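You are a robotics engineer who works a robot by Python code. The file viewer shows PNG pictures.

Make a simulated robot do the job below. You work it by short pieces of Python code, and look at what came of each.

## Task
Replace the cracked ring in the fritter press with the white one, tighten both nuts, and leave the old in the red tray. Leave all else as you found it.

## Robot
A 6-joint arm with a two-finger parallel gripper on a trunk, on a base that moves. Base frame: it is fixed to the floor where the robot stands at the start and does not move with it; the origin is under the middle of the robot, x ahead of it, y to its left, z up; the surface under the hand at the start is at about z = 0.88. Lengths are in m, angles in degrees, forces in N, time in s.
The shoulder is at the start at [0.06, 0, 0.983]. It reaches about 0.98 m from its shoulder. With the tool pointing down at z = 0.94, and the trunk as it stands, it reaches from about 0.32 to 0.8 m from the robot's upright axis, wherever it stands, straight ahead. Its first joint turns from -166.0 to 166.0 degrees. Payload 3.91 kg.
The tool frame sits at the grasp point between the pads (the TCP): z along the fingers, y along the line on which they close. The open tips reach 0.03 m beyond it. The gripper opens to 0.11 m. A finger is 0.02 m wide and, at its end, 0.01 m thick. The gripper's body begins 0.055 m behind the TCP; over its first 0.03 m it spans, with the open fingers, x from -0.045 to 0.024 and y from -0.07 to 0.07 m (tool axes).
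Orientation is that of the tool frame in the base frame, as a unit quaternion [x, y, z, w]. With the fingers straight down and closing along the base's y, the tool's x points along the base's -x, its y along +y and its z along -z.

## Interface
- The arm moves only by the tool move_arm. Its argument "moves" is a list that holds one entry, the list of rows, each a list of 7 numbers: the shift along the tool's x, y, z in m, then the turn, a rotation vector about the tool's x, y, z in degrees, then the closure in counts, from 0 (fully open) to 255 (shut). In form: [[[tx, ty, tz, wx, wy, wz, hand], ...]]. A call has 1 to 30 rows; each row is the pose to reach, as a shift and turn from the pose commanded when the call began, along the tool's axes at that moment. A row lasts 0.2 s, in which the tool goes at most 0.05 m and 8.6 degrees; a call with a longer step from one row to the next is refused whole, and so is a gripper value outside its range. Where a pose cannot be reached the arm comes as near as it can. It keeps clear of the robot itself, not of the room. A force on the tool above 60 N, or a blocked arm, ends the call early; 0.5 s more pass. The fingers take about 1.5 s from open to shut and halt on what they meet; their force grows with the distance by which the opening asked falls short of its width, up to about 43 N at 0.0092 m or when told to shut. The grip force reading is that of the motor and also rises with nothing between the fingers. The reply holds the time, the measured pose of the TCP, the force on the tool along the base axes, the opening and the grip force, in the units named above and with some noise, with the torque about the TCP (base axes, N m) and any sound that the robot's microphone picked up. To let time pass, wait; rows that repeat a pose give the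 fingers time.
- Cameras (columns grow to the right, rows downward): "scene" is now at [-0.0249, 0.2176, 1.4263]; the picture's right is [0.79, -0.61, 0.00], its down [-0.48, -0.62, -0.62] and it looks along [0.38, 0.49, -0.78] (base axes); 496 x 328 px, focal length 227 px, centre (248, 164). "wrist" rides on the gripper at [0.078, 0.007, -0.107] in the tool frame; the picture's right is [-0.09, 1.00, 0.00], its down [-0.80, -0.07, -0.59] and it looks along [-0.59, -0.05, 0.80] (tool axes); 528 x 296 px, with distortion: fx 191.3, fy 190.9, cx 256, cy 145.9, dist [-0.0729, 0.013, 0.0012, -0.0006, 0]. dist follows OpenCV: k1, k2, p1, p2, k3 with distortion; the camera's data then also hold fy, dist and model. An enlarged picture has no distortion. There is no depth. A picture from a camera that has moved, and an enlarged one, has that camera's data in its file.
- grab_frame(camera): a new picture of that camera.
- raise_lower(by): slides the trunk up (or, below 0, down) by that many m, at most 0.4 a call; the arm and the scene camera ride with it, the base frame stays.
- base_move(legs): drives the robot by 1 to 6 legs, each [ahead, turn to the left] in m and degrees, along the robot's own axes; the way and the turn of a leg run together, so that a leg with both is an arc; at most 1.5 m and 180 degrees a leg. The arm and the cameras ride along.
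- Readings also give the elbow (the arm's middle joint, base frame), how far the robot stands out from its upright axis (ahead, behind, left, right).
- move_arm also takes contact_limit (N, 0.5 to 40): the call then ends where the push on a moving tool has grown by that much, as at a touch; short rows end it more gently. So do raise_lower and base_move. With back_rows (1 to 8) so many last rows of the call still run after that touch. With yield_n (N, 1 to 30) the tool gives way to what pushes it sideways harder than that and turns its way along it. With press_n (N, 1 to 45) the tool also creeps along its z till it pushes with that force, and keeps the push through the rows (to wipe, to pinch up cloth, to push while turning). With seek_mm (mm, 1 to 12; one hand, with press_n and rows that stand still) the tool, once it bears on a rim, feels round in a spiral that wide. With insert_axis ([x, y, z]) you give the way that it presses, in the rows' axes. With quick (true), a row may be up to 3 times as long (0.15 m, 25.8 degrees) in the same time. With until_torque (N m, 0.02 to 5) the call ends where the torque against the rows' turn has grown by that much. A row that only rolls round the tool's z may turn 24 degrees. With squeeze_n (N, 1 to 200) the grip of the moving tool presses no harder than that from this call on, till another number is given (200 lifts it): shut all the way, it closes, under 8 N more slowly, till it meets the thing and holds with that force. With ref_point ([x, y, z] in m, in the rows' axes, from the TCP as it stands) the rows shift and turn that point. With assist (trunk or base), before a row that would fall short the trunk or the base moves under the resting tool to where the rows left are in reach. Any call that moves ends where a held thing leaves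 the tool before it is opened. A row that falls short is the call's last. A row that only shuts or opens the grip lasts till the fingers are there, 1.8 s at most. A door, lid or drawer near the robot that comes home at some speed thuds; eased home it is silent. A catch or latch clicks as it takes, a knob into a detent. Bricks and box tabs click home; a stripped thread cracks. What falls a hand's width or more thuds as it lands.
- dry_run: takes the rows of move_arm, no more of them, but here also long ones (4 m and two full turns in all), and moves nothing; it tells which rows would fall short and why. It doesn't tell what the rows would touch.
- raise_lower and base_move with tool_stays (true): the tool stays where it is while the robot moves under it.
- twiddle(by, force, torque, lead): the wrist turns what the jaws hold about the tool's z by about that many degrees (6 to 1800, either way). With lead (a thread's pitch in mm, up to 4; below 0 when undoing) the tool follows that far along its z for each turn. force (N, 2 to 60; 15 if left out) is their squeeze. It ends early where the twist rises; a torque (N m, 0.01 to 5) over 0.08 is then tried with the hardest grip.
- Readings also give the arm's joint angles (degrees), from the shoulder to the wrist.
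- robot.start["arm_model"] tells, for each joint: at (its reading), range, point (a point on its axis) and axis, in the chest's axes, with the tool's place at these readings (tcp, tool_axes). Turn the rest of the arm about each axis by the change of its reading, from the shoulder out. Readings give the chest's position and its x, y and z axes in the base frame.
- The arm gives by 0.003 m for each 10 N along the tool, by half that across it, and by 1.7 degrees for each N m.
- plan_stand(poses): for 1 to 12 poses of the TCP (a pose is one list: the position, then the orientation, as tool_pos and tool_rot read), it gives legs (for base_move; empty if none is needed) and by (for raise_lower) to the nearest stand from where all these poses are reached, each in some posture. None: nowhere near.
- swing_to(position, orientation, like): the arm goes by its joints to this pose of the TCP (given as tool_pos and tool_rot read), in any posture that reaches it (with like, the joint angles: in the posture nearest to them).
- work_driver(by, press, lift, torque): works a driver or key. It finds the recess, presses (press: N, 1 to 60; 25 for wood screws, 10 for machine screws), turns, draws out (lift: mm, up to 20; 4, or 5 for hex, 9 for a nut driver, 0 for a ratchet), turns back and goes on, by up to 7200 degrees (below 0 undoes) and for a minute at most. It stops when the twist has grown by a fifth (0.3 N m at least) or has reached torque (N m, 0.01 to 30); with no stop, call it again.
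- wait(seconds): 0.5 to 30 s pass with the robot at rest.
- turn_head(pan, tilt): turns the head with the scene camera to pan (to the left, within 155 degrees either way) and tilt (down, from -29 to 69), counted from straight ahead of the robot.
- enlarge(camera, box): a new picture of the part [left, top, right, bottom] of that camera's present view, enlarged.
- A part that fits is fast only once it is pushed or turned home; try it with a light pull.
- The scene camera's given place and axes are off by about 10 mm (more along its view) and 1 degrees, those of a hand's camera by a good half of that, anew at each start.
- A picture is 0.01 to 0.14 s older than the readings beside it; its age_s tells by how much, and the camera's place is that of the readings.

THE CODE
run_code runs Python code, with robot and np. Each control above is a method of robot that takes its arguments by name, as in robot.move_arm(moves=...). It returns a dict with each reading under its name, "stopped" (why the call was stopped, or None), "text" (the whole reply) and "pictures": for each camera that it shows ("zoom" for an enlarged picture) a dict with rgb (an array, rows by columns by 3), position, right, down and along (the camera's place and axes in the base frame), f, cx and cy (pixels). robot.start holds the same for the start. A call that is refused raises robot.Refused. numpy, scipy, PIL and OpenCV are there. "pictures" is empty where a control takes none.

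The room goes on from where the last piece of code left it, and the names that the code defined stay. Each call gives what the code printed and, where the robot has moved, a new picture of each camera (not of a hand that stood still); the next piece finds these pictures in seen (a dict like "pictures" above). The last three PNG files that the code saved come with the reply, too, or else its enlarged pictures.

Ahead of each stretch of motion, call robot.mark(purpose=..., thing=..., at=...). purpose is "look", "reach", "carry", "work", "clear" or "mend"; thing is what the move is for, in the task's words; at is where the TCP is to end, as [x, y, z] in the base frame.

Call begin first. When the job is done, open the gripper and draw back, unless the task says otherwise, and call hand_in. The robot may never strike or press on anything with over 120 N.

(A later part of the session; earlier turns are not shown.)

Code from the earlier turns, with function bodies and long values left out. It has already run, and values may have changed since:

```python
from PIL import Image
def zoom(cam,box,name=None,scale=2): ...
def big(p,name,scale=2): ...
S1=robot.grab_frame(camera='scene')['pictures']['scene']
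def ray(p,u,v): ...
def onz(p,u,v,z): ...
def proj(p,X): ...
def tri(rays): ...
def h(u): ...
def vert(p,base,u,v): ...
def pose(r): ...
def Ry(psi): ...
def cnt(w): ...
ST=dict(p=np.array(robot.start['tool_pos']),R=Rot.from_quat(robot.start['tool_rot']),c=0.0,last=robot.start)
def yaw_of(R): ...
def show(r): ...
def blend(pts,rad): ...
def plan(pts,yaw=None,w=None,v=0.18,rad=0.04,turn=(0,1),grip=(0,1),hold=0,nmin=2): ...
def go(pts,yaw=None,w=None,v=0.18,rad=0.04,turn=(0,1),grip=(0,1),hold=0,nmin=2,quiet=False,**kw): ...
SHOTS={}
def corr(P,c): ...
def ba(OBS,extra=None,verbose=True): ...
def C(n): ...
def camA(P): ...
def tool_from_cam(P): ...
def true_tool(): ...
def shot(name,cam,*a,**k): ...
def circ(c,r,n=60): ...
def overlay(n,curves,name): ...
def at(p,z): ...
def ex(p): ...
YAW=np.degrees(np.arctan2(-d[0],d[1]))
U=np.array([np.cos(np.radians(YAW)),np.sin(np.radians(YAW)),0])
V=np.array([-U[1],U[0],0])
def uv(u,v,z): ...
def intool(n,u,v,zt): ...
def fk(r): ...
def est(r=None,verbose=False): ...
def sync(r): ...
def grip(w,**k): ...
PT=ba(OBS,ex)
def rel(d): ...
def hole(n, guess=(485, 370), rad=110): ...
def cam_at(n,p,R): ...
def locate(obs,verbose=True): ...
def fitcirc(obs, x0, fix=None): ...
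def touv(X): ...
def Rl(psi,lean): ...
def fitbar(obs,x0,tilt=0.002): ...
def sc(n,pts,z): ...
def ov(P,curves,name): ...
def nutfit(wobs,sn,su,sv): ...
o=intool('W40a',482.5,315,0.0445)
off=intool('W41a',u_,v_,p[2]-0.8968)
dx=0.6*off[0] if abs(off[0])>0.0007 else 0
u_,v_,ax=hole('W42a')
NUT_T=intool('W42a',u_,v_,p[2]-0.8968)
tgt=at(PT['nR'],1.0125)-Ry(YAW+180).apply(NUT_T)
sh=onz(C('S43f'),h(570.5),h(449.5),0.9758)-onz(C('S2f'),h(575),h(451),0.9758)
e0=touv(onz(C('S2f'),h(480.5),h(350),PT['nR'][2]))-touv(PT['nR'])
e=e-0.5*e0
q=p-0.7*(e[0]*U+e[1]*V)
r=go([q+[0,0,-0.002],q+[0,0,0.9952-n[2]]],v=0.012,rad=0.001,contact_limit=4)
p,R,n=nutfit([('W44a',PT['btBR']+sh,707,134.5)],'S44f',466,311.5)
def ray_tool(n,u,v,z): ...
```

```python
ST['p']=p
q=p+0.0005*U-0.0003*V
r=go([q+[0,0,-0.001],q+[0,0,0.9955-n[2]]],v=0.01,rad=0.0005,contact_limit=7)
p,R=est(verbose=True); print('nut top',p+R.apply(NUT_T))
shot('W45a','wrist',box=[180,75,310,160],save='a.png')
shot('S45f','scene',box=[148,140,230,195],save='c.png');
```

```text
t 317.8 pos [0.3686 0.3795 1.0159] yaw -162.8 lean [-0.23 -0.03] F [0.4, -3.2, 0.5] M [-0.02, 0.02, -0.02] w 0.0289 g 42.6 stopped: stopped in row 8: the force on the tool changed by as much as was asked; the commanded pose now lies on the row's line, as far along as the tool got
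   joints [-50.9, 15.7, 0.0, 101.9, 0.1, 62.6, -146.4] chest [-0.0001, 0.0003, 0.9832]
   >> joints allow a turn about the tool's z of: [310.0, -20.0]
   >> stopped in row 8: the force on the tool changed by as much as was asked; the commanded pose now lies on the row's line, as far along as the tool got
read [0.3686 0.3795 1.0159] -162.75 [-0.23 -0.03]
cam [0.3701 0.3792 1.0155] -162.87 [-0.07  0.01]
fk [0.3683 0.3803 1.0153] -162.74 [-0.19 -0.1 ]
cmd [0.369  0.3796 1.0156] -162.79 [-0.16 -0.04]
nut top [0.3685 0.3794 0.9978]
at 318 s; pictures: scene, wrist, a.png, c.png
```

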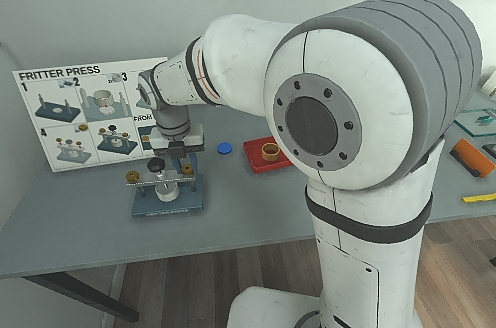

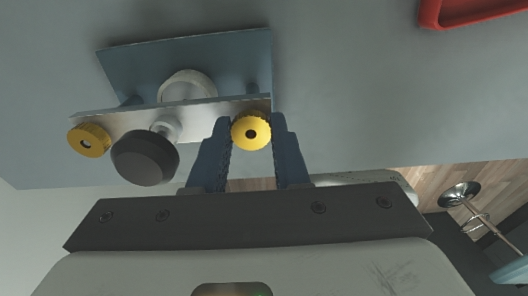

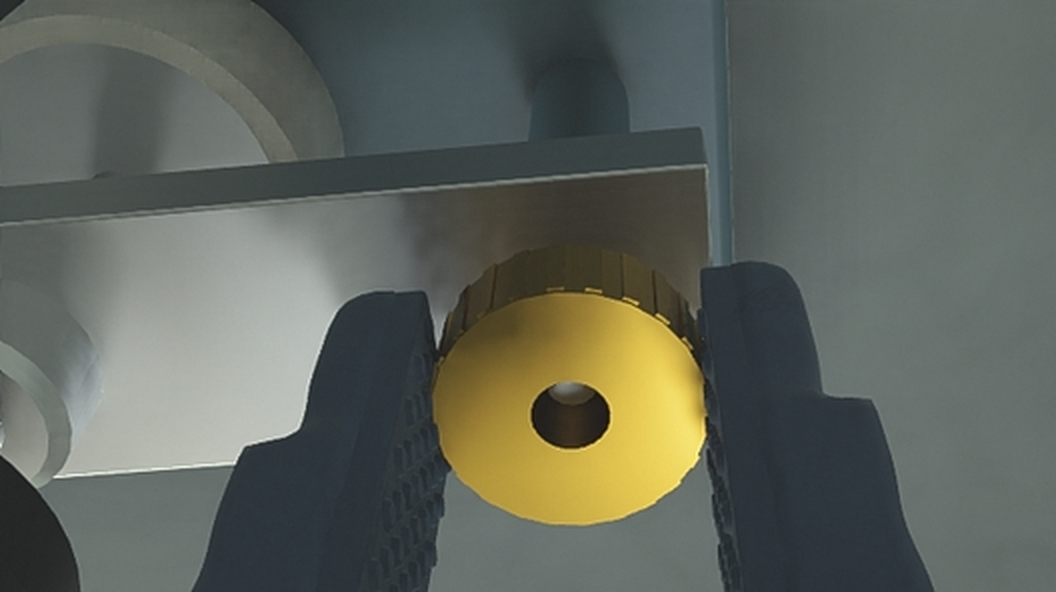

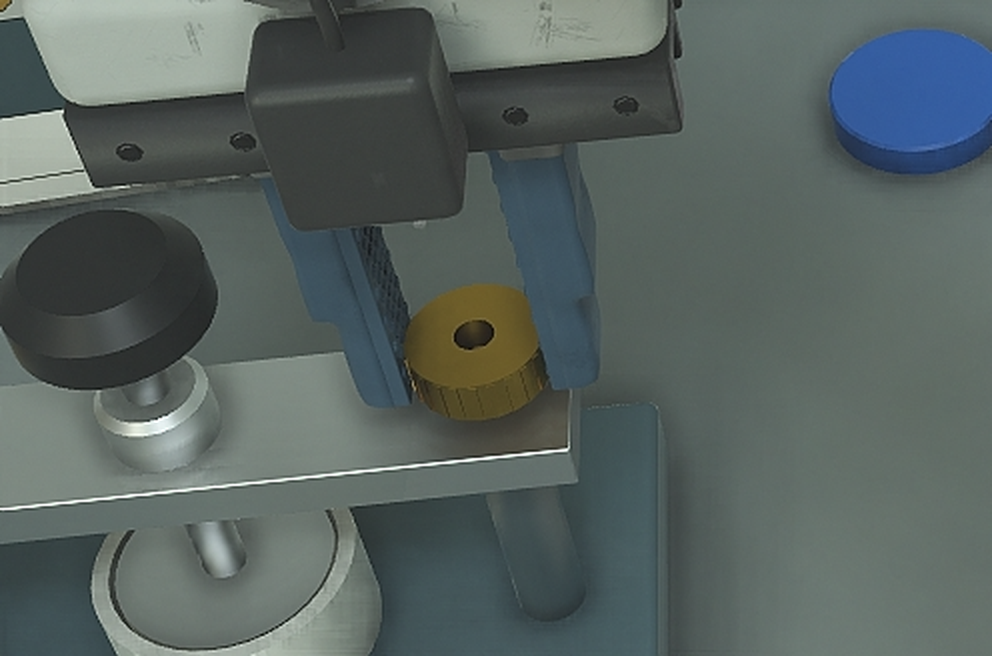

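```python
robot.mark(purpose='work',thing='right nut',at=at(PT['nR'],1.010).tolist())
r=robot.twiddle(by=1800,force=20,torque=0.7,lead=1.25); show(r); sync(r)
shot('W46a','wrist',box=[200,95,310,157],save='a.png')
shot('S46f','scene',box=[148,140,230,195],save='c.png');
```

```text
t 385.8 pos [0.368  0.3785 1.0097] yaw -51.1 lean [ 0.05 -0.15] F [0.1, 0.4, 1.1] M [0.03, -0.02, -0.02] w 0.0453 g 0.0 stopped: None
   joints [-51.0, 15.8, 0.0, 102.7, -0.2, 61.7, 102.1] chest [-0.0, 0.0006, 0.9832]
   >> mean force: [-0.01, 0.07, -0.07]
   >> fingers rolled: 1569.0
   >> strokes: 11
at 386 s; pictures: scene, wrist, a.png, c.png
```

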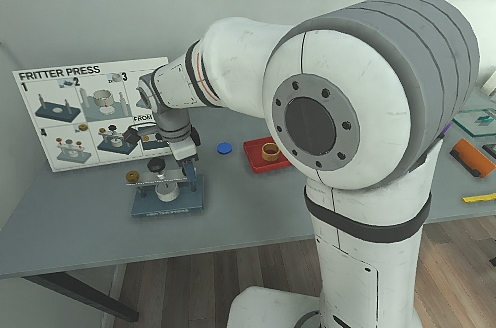

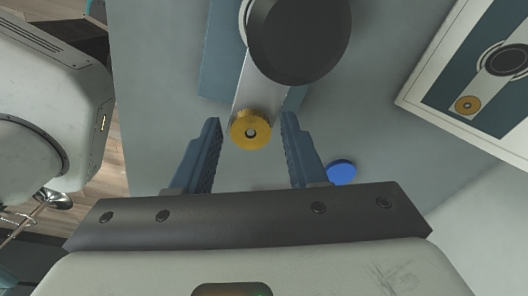

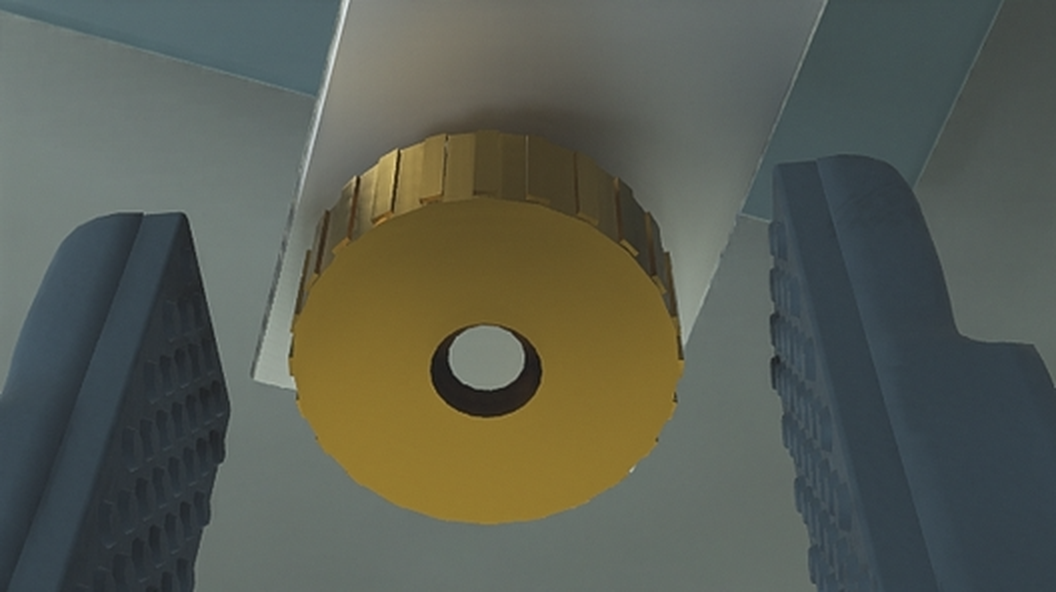

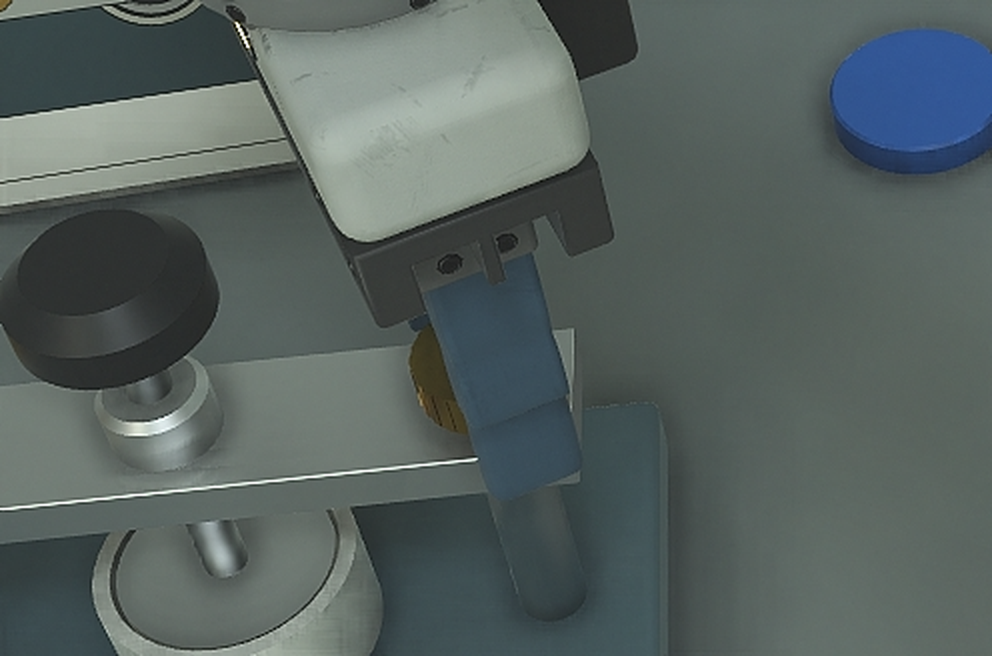

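```python
r=robot.twiddle(by=120,force=20,torque=0.7,lead=1.25); show(r); sync(r)
shot('W47a','wrist',box=[200,95,310,157],save='a.png')
shot('S47f','scene',box=[148,140,230,195],save='c.png');
```

```text
t 395.3 pos [0.3673 0.3779 1.008 ] yaw -50.6 lean [-0.24 -0.52] F [0.3, 0.0, -0.6] M [-0.03, 0.01, 0.01] w 0.045 g 0.0 stopped: None
   joints [-51.0, 16.0, 0.0, 102.5, -0.2, 61.9, 101.8] chest [-0.0001, 0.0006, 0.9831]
   >> mean force: [-0.27, -0.21, 0.4]
   >> fingers rolled: 120.0
   >> strokes: 2
at 395 s; pictures: scene, wrist, a.png, c.png
```

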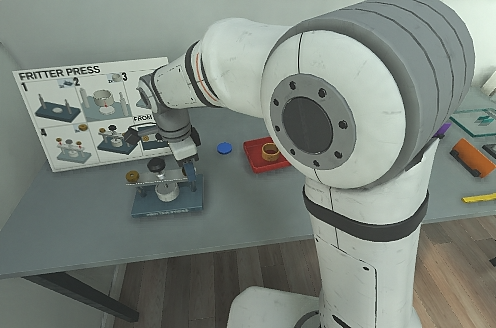

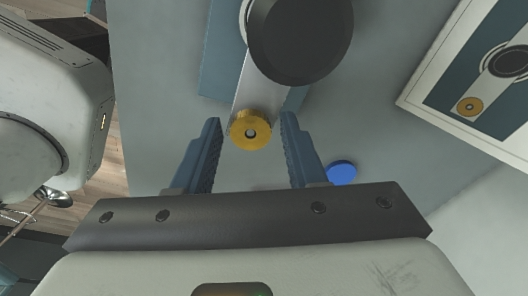

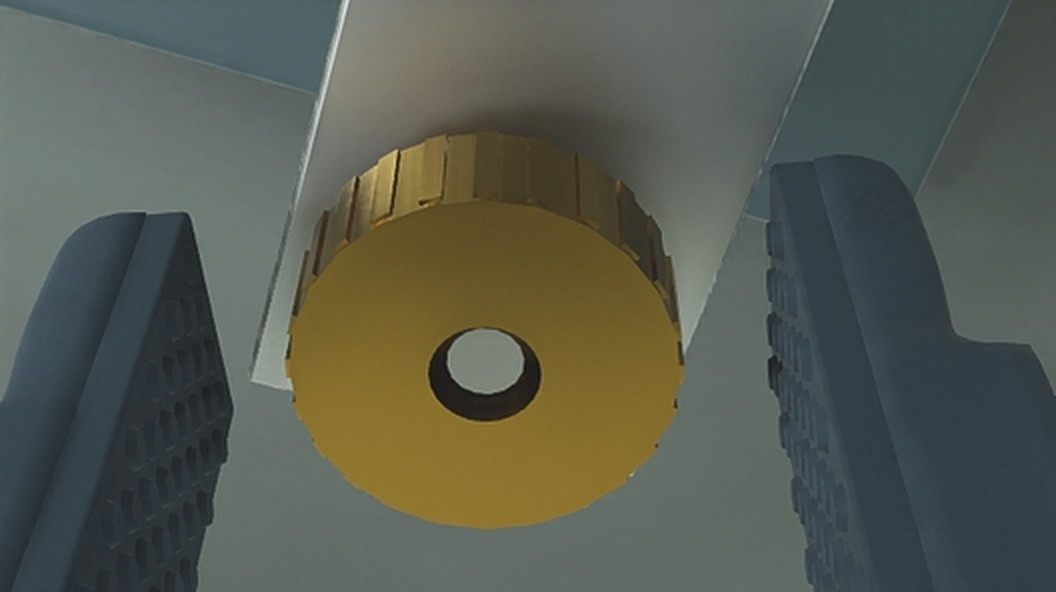

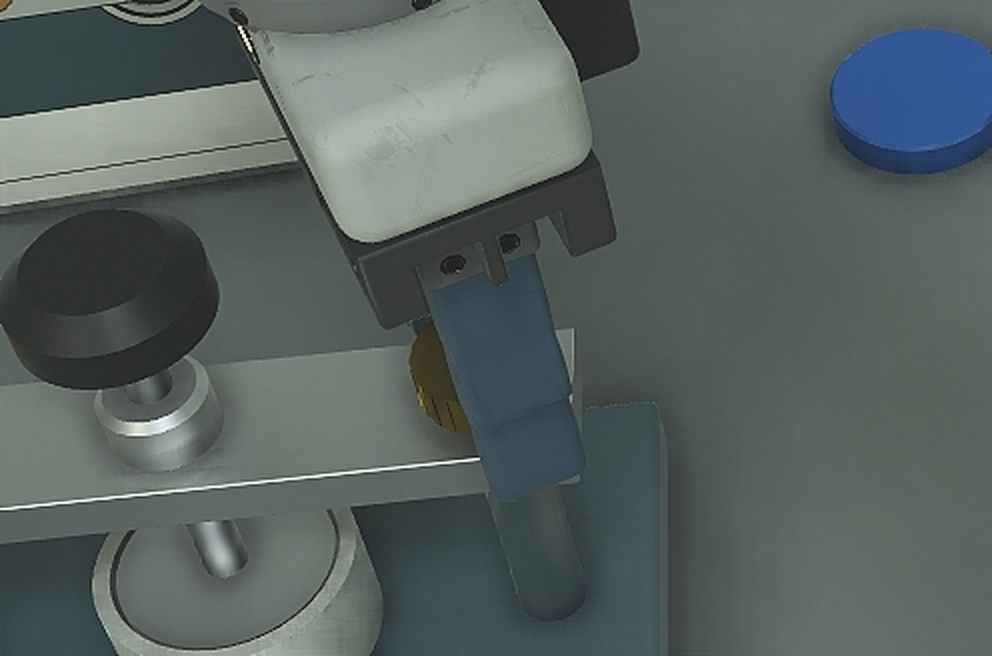

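```python
ST['c']=cnt(0.045)
r=grip(0.0)
rows=[[0,0,0,0,0,2.0*k,255] for k in range(1,12)]
r=robot.move_arm(moves=[rows],until_torque=0.6); show(r); sync(r)
shot('W48a','wrist',box=[200,95,310,157],save='a.png')
shot('S48f','scene',box=[148,140,230,195],save='c.png');
```

```text
t 396.5 pos [0.3672 0.3779 1.0077] yaw -50.7 lean [-0.25 -0.52] F [-0.9, -2.3, 0.4] M [-0.18, 0.04, -0.06] w 0.0284 g 43.3 stopped: None
   joints [-51.0, 16.0, 0.0, 102.6, -0.2, 61.9, 101.9] chest [-0.0, 0.0006, 0.9831]
   >> mean force: [-0.47, -0.5, -0.02]
   >> joints allow a turn about the tool's z of: [70.0, -270.0]
t 400.2 pos [0.3676 0.3786 1.0095] yaw -72.0 lean [-0.18 -0.44] F [-1.3, -0.5, -0.6] M [0.01, 0.02, 0.34] w 0.029 g 43.0 stopped: None
   joints [-50.9, 15.9, 0.0, 102.6, -0.2, 61.8, 123.1] chest [-0.0, 0.0007, 0.9832]
   >> joints allow a turn about the tool's z of: [40.0, -290.0]
at 400 s; pictures: scene, wrist, a.png, c.png
```

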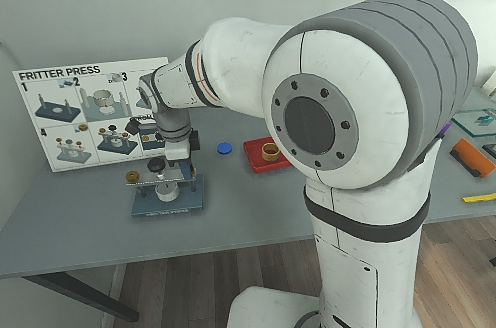

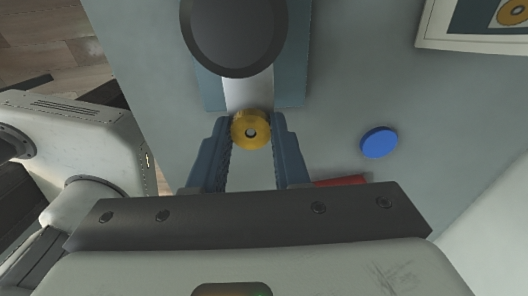

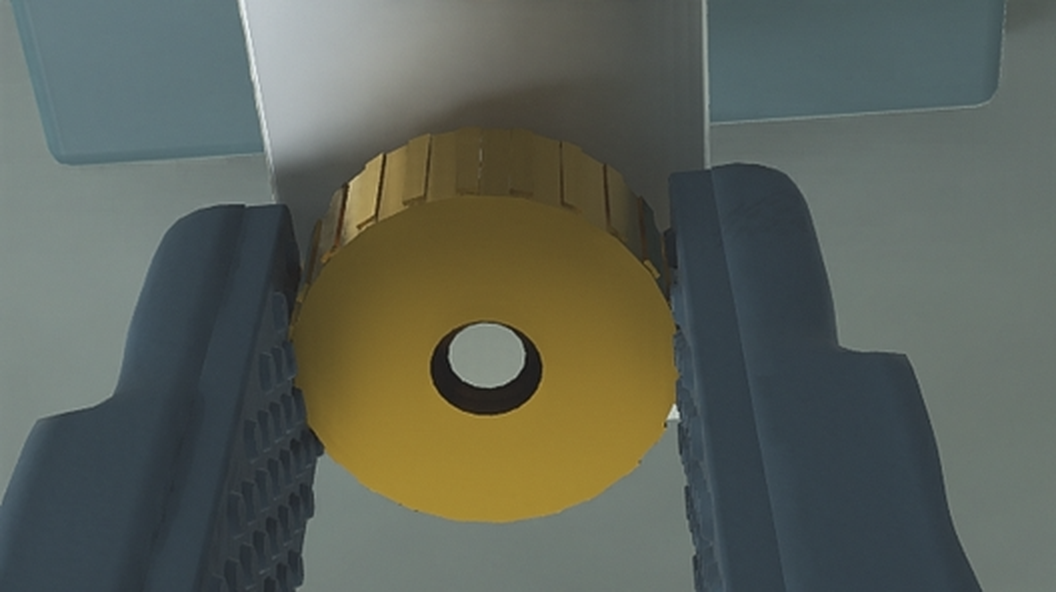

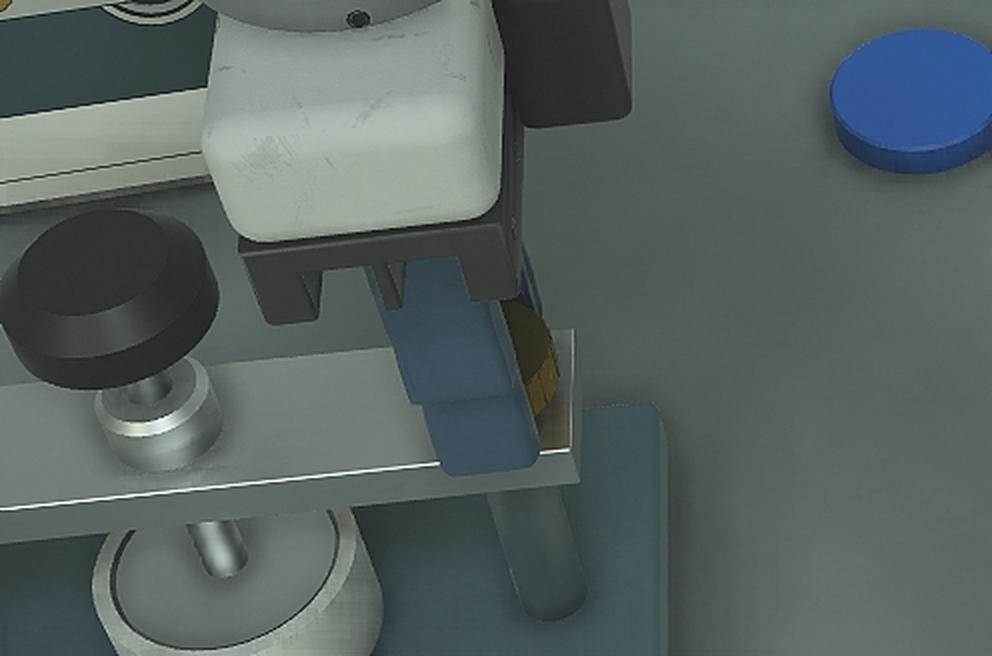

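```python
rows=[[0,0,0,0,0,2.5*k,255] for k in range(1,10)]
r=robot.move_arm(moves=[rows],until_torque=0.25); show(r); sync(r)
shot('W49a','wrist',box=[200,95,310,157],save='a.png')
shot('S49f','scene',box=[148,140,230,195],save='c.png');
a=[Image.fromarray(SHOTS[n]['rgb'][140:220,245:295]).resize((400,640),Image.LANCZOS) for n in ('S48f','S49f')]
im=Image.new('RGB',(800,640)); im.paste(a[0],(0,0)); im.paste(a[1],(400,0)); im.point(lambda v:min(255,v*2)).save('b.png')
```

```text
t 402.4 pos [0.3671 0.3789 1.0093] yaw -91.8 lean [-0.17 -0.32] F [-0.3, 0.3, -0.2] M [0.02, 0.07, 0.02] w 0.0283 g 42.6 stopped: stopped in row 9: the torque grew by the amount asked; the commanded pose is now the measured one
   joints [-51.0, 15.9, 0.0, 102.5, -0.2, 61.8, 143.0] chest [-0.0001, 0.0005, 0.9832]
   >> joints allow a turn about the tool's z of: [30.0, -310.0]
   >> stopped in row 9: the torque grew by the amount asked; the commanded pose is now the measured one
at 402 s; pictures: scene, wrist, a.png, c.png, b.png
```

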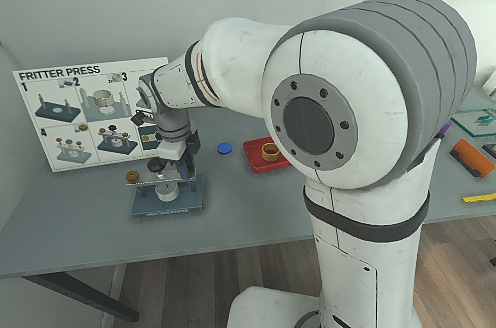

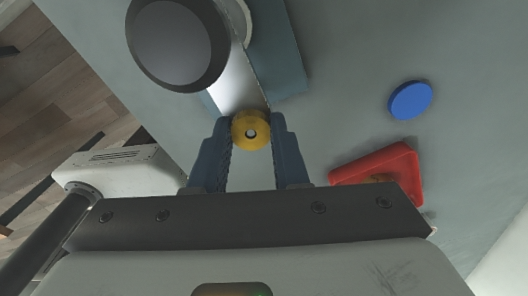

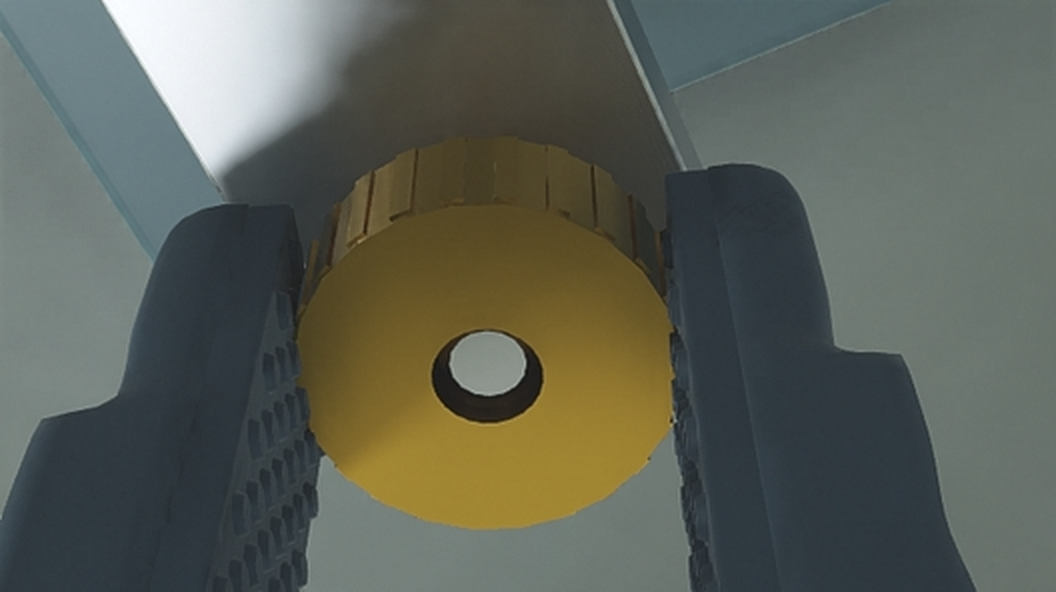

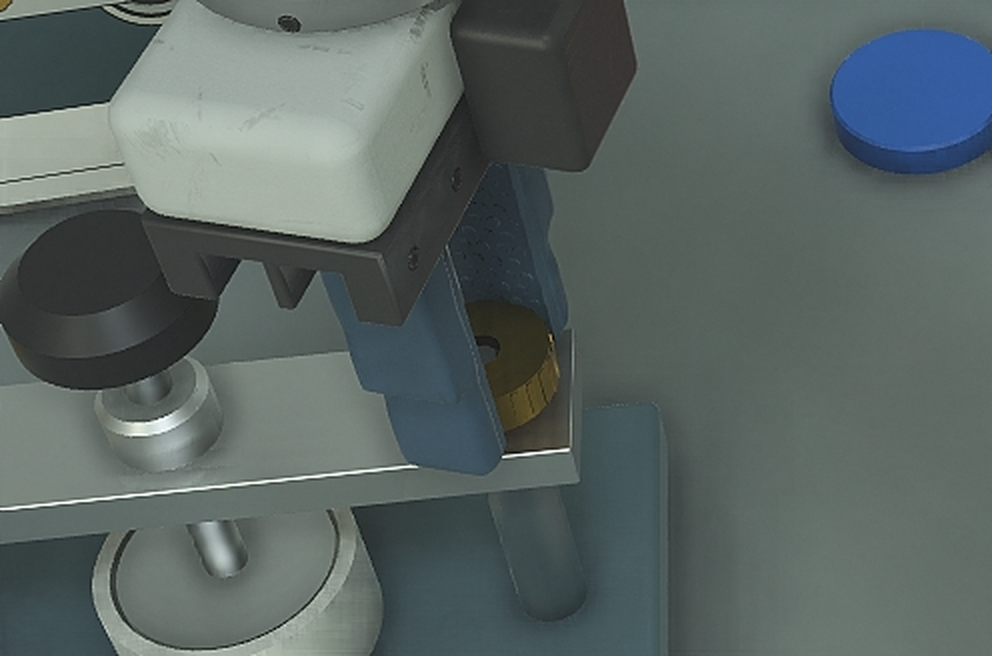

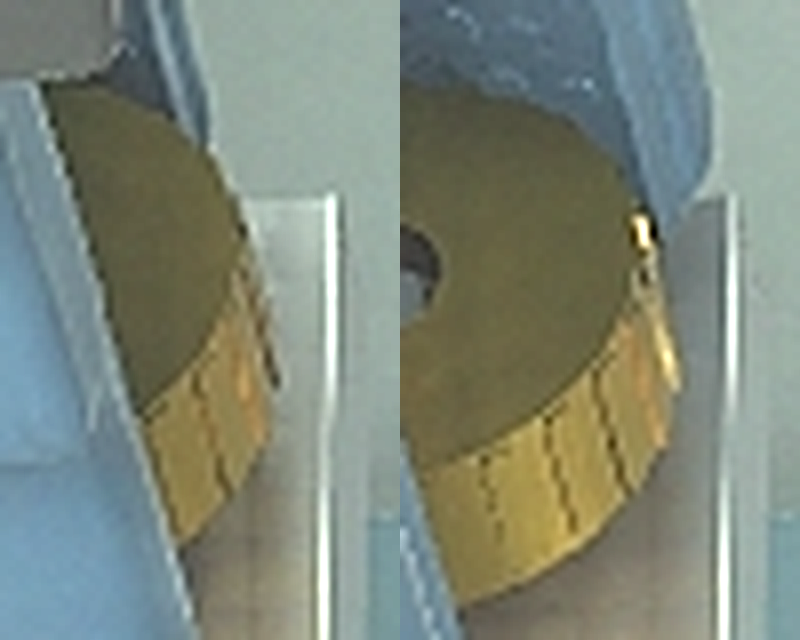

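```python
end=[0.40,0.27,1.13]
robot.mark(purpose='clear',thing='right nut',at=end)
ST['c']=255.0
grip(0.05)
r=go([at(ST['p'],1.11),end],yaw=-50,w=0.11,rad=0.05,turn=(0.3,1),grip=(0.3,0.9),v=0.18)
P=shot('S50p','scene',box=[120,150,215,222],save='a.png')
F=robot.grab_frame(camera='scene')['pictures']['scene']
im=Image.new('RGB',(992,328)); im.paste(Image.fromarray(S1['rgb']),(0,0)); im.paste(Image.fromarray(F['rgb']),(496,0)); im.resize((1488,492),Image.LANCZOS).save('b.png')
shot('S50t','scene',box=[215,115,325,188],save='c.png');
```

```text
t 403.2 pos [0.3672 0.3789 1.009 ] yaw -91.8 lean [-0.08 -0.24] F [-0.1, -0.8, -0.6] M [-0.01, -0.01, -0.02] w 0.0506 g 0.1 stopped: None
   joints [-51.0, 15.9, 0.0, 102.5, -0.2, 61.8, 142.9] chest [-0.0, 0.0006, 0.9831]
   >> mean force: [0.01, 0.09, 0.1]
   >> joints allow a turn about the tool's z of: [30.0, -310.0]
t 406.6 pos [0.4003 0.2698 1.1293] yaw -50.1 lean [ 0.1  -0.05] F [-0.2, 0.0, 0.0] M [0.01, 0.0, -0.04] w 0.1102 g 0.0 stopped: None
   joints [-38.3, 3.9, 0.0, 98.9, -0.1, 77.1, 88.4] chest [-0.0, 0.0006, 0.9832]
   >> joints allow a turn about the tool's z of: [80.0, -260.0]
at 407 s; pictures: scene, wrist, a.png, b.png, c.png
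```

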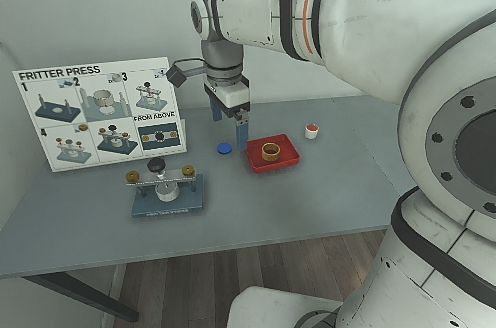

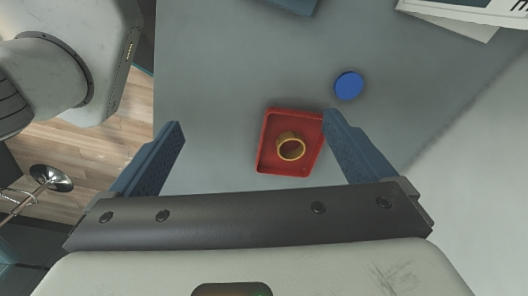

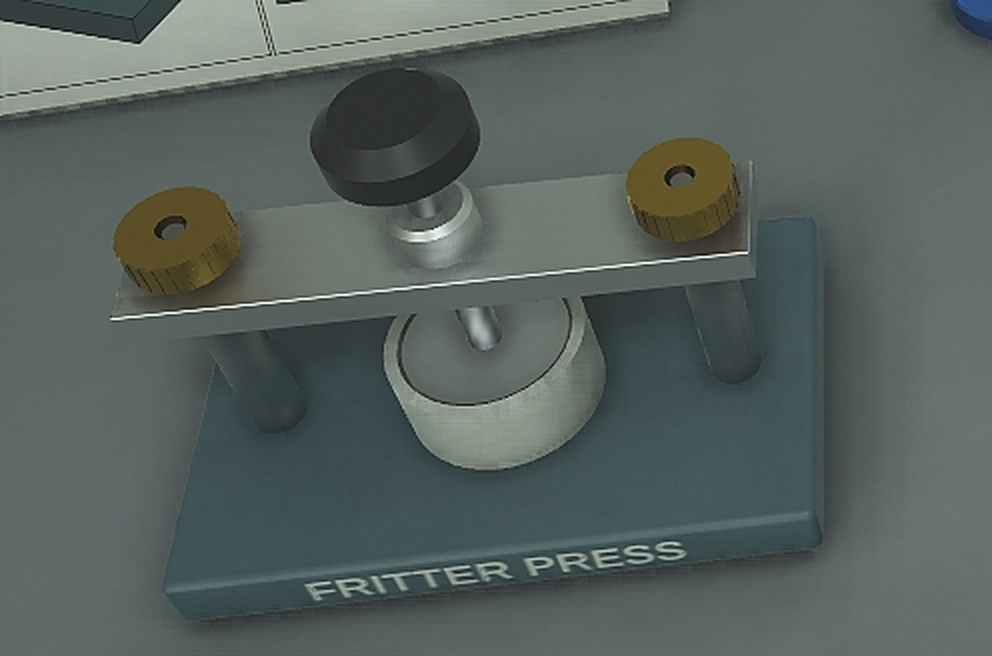

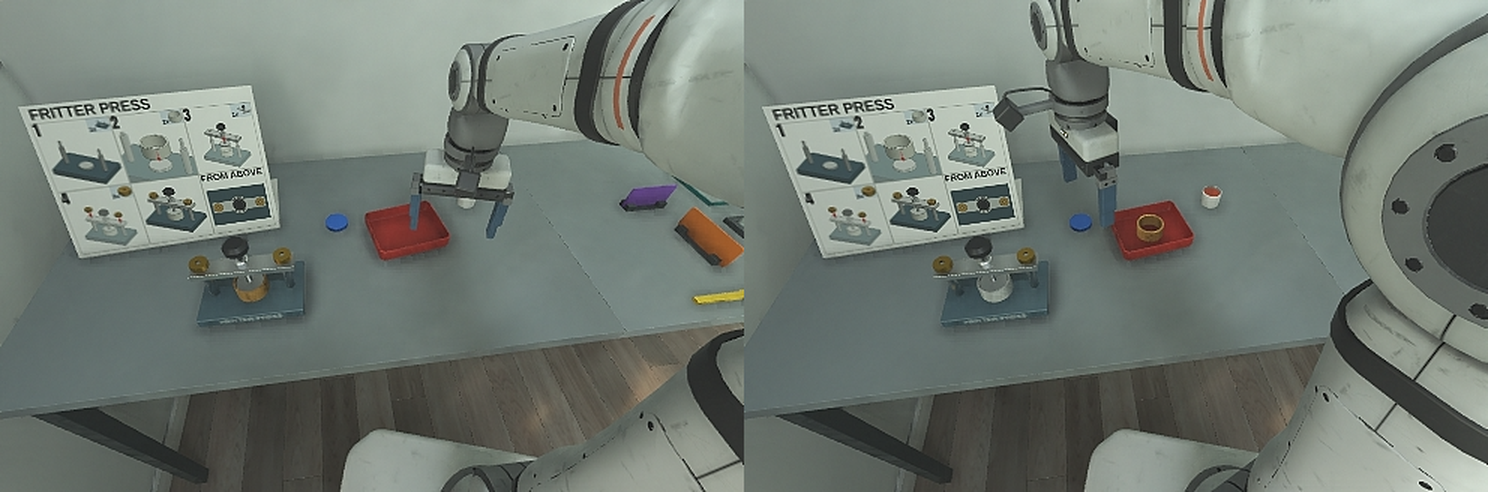

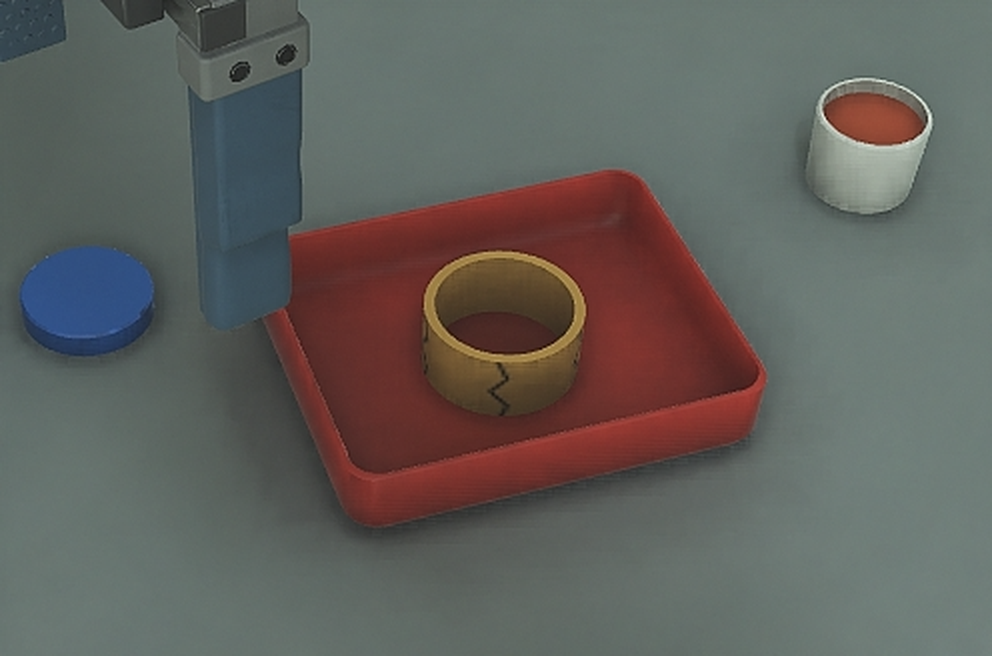

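Request:
hand_in()

```text
Handed in.
```

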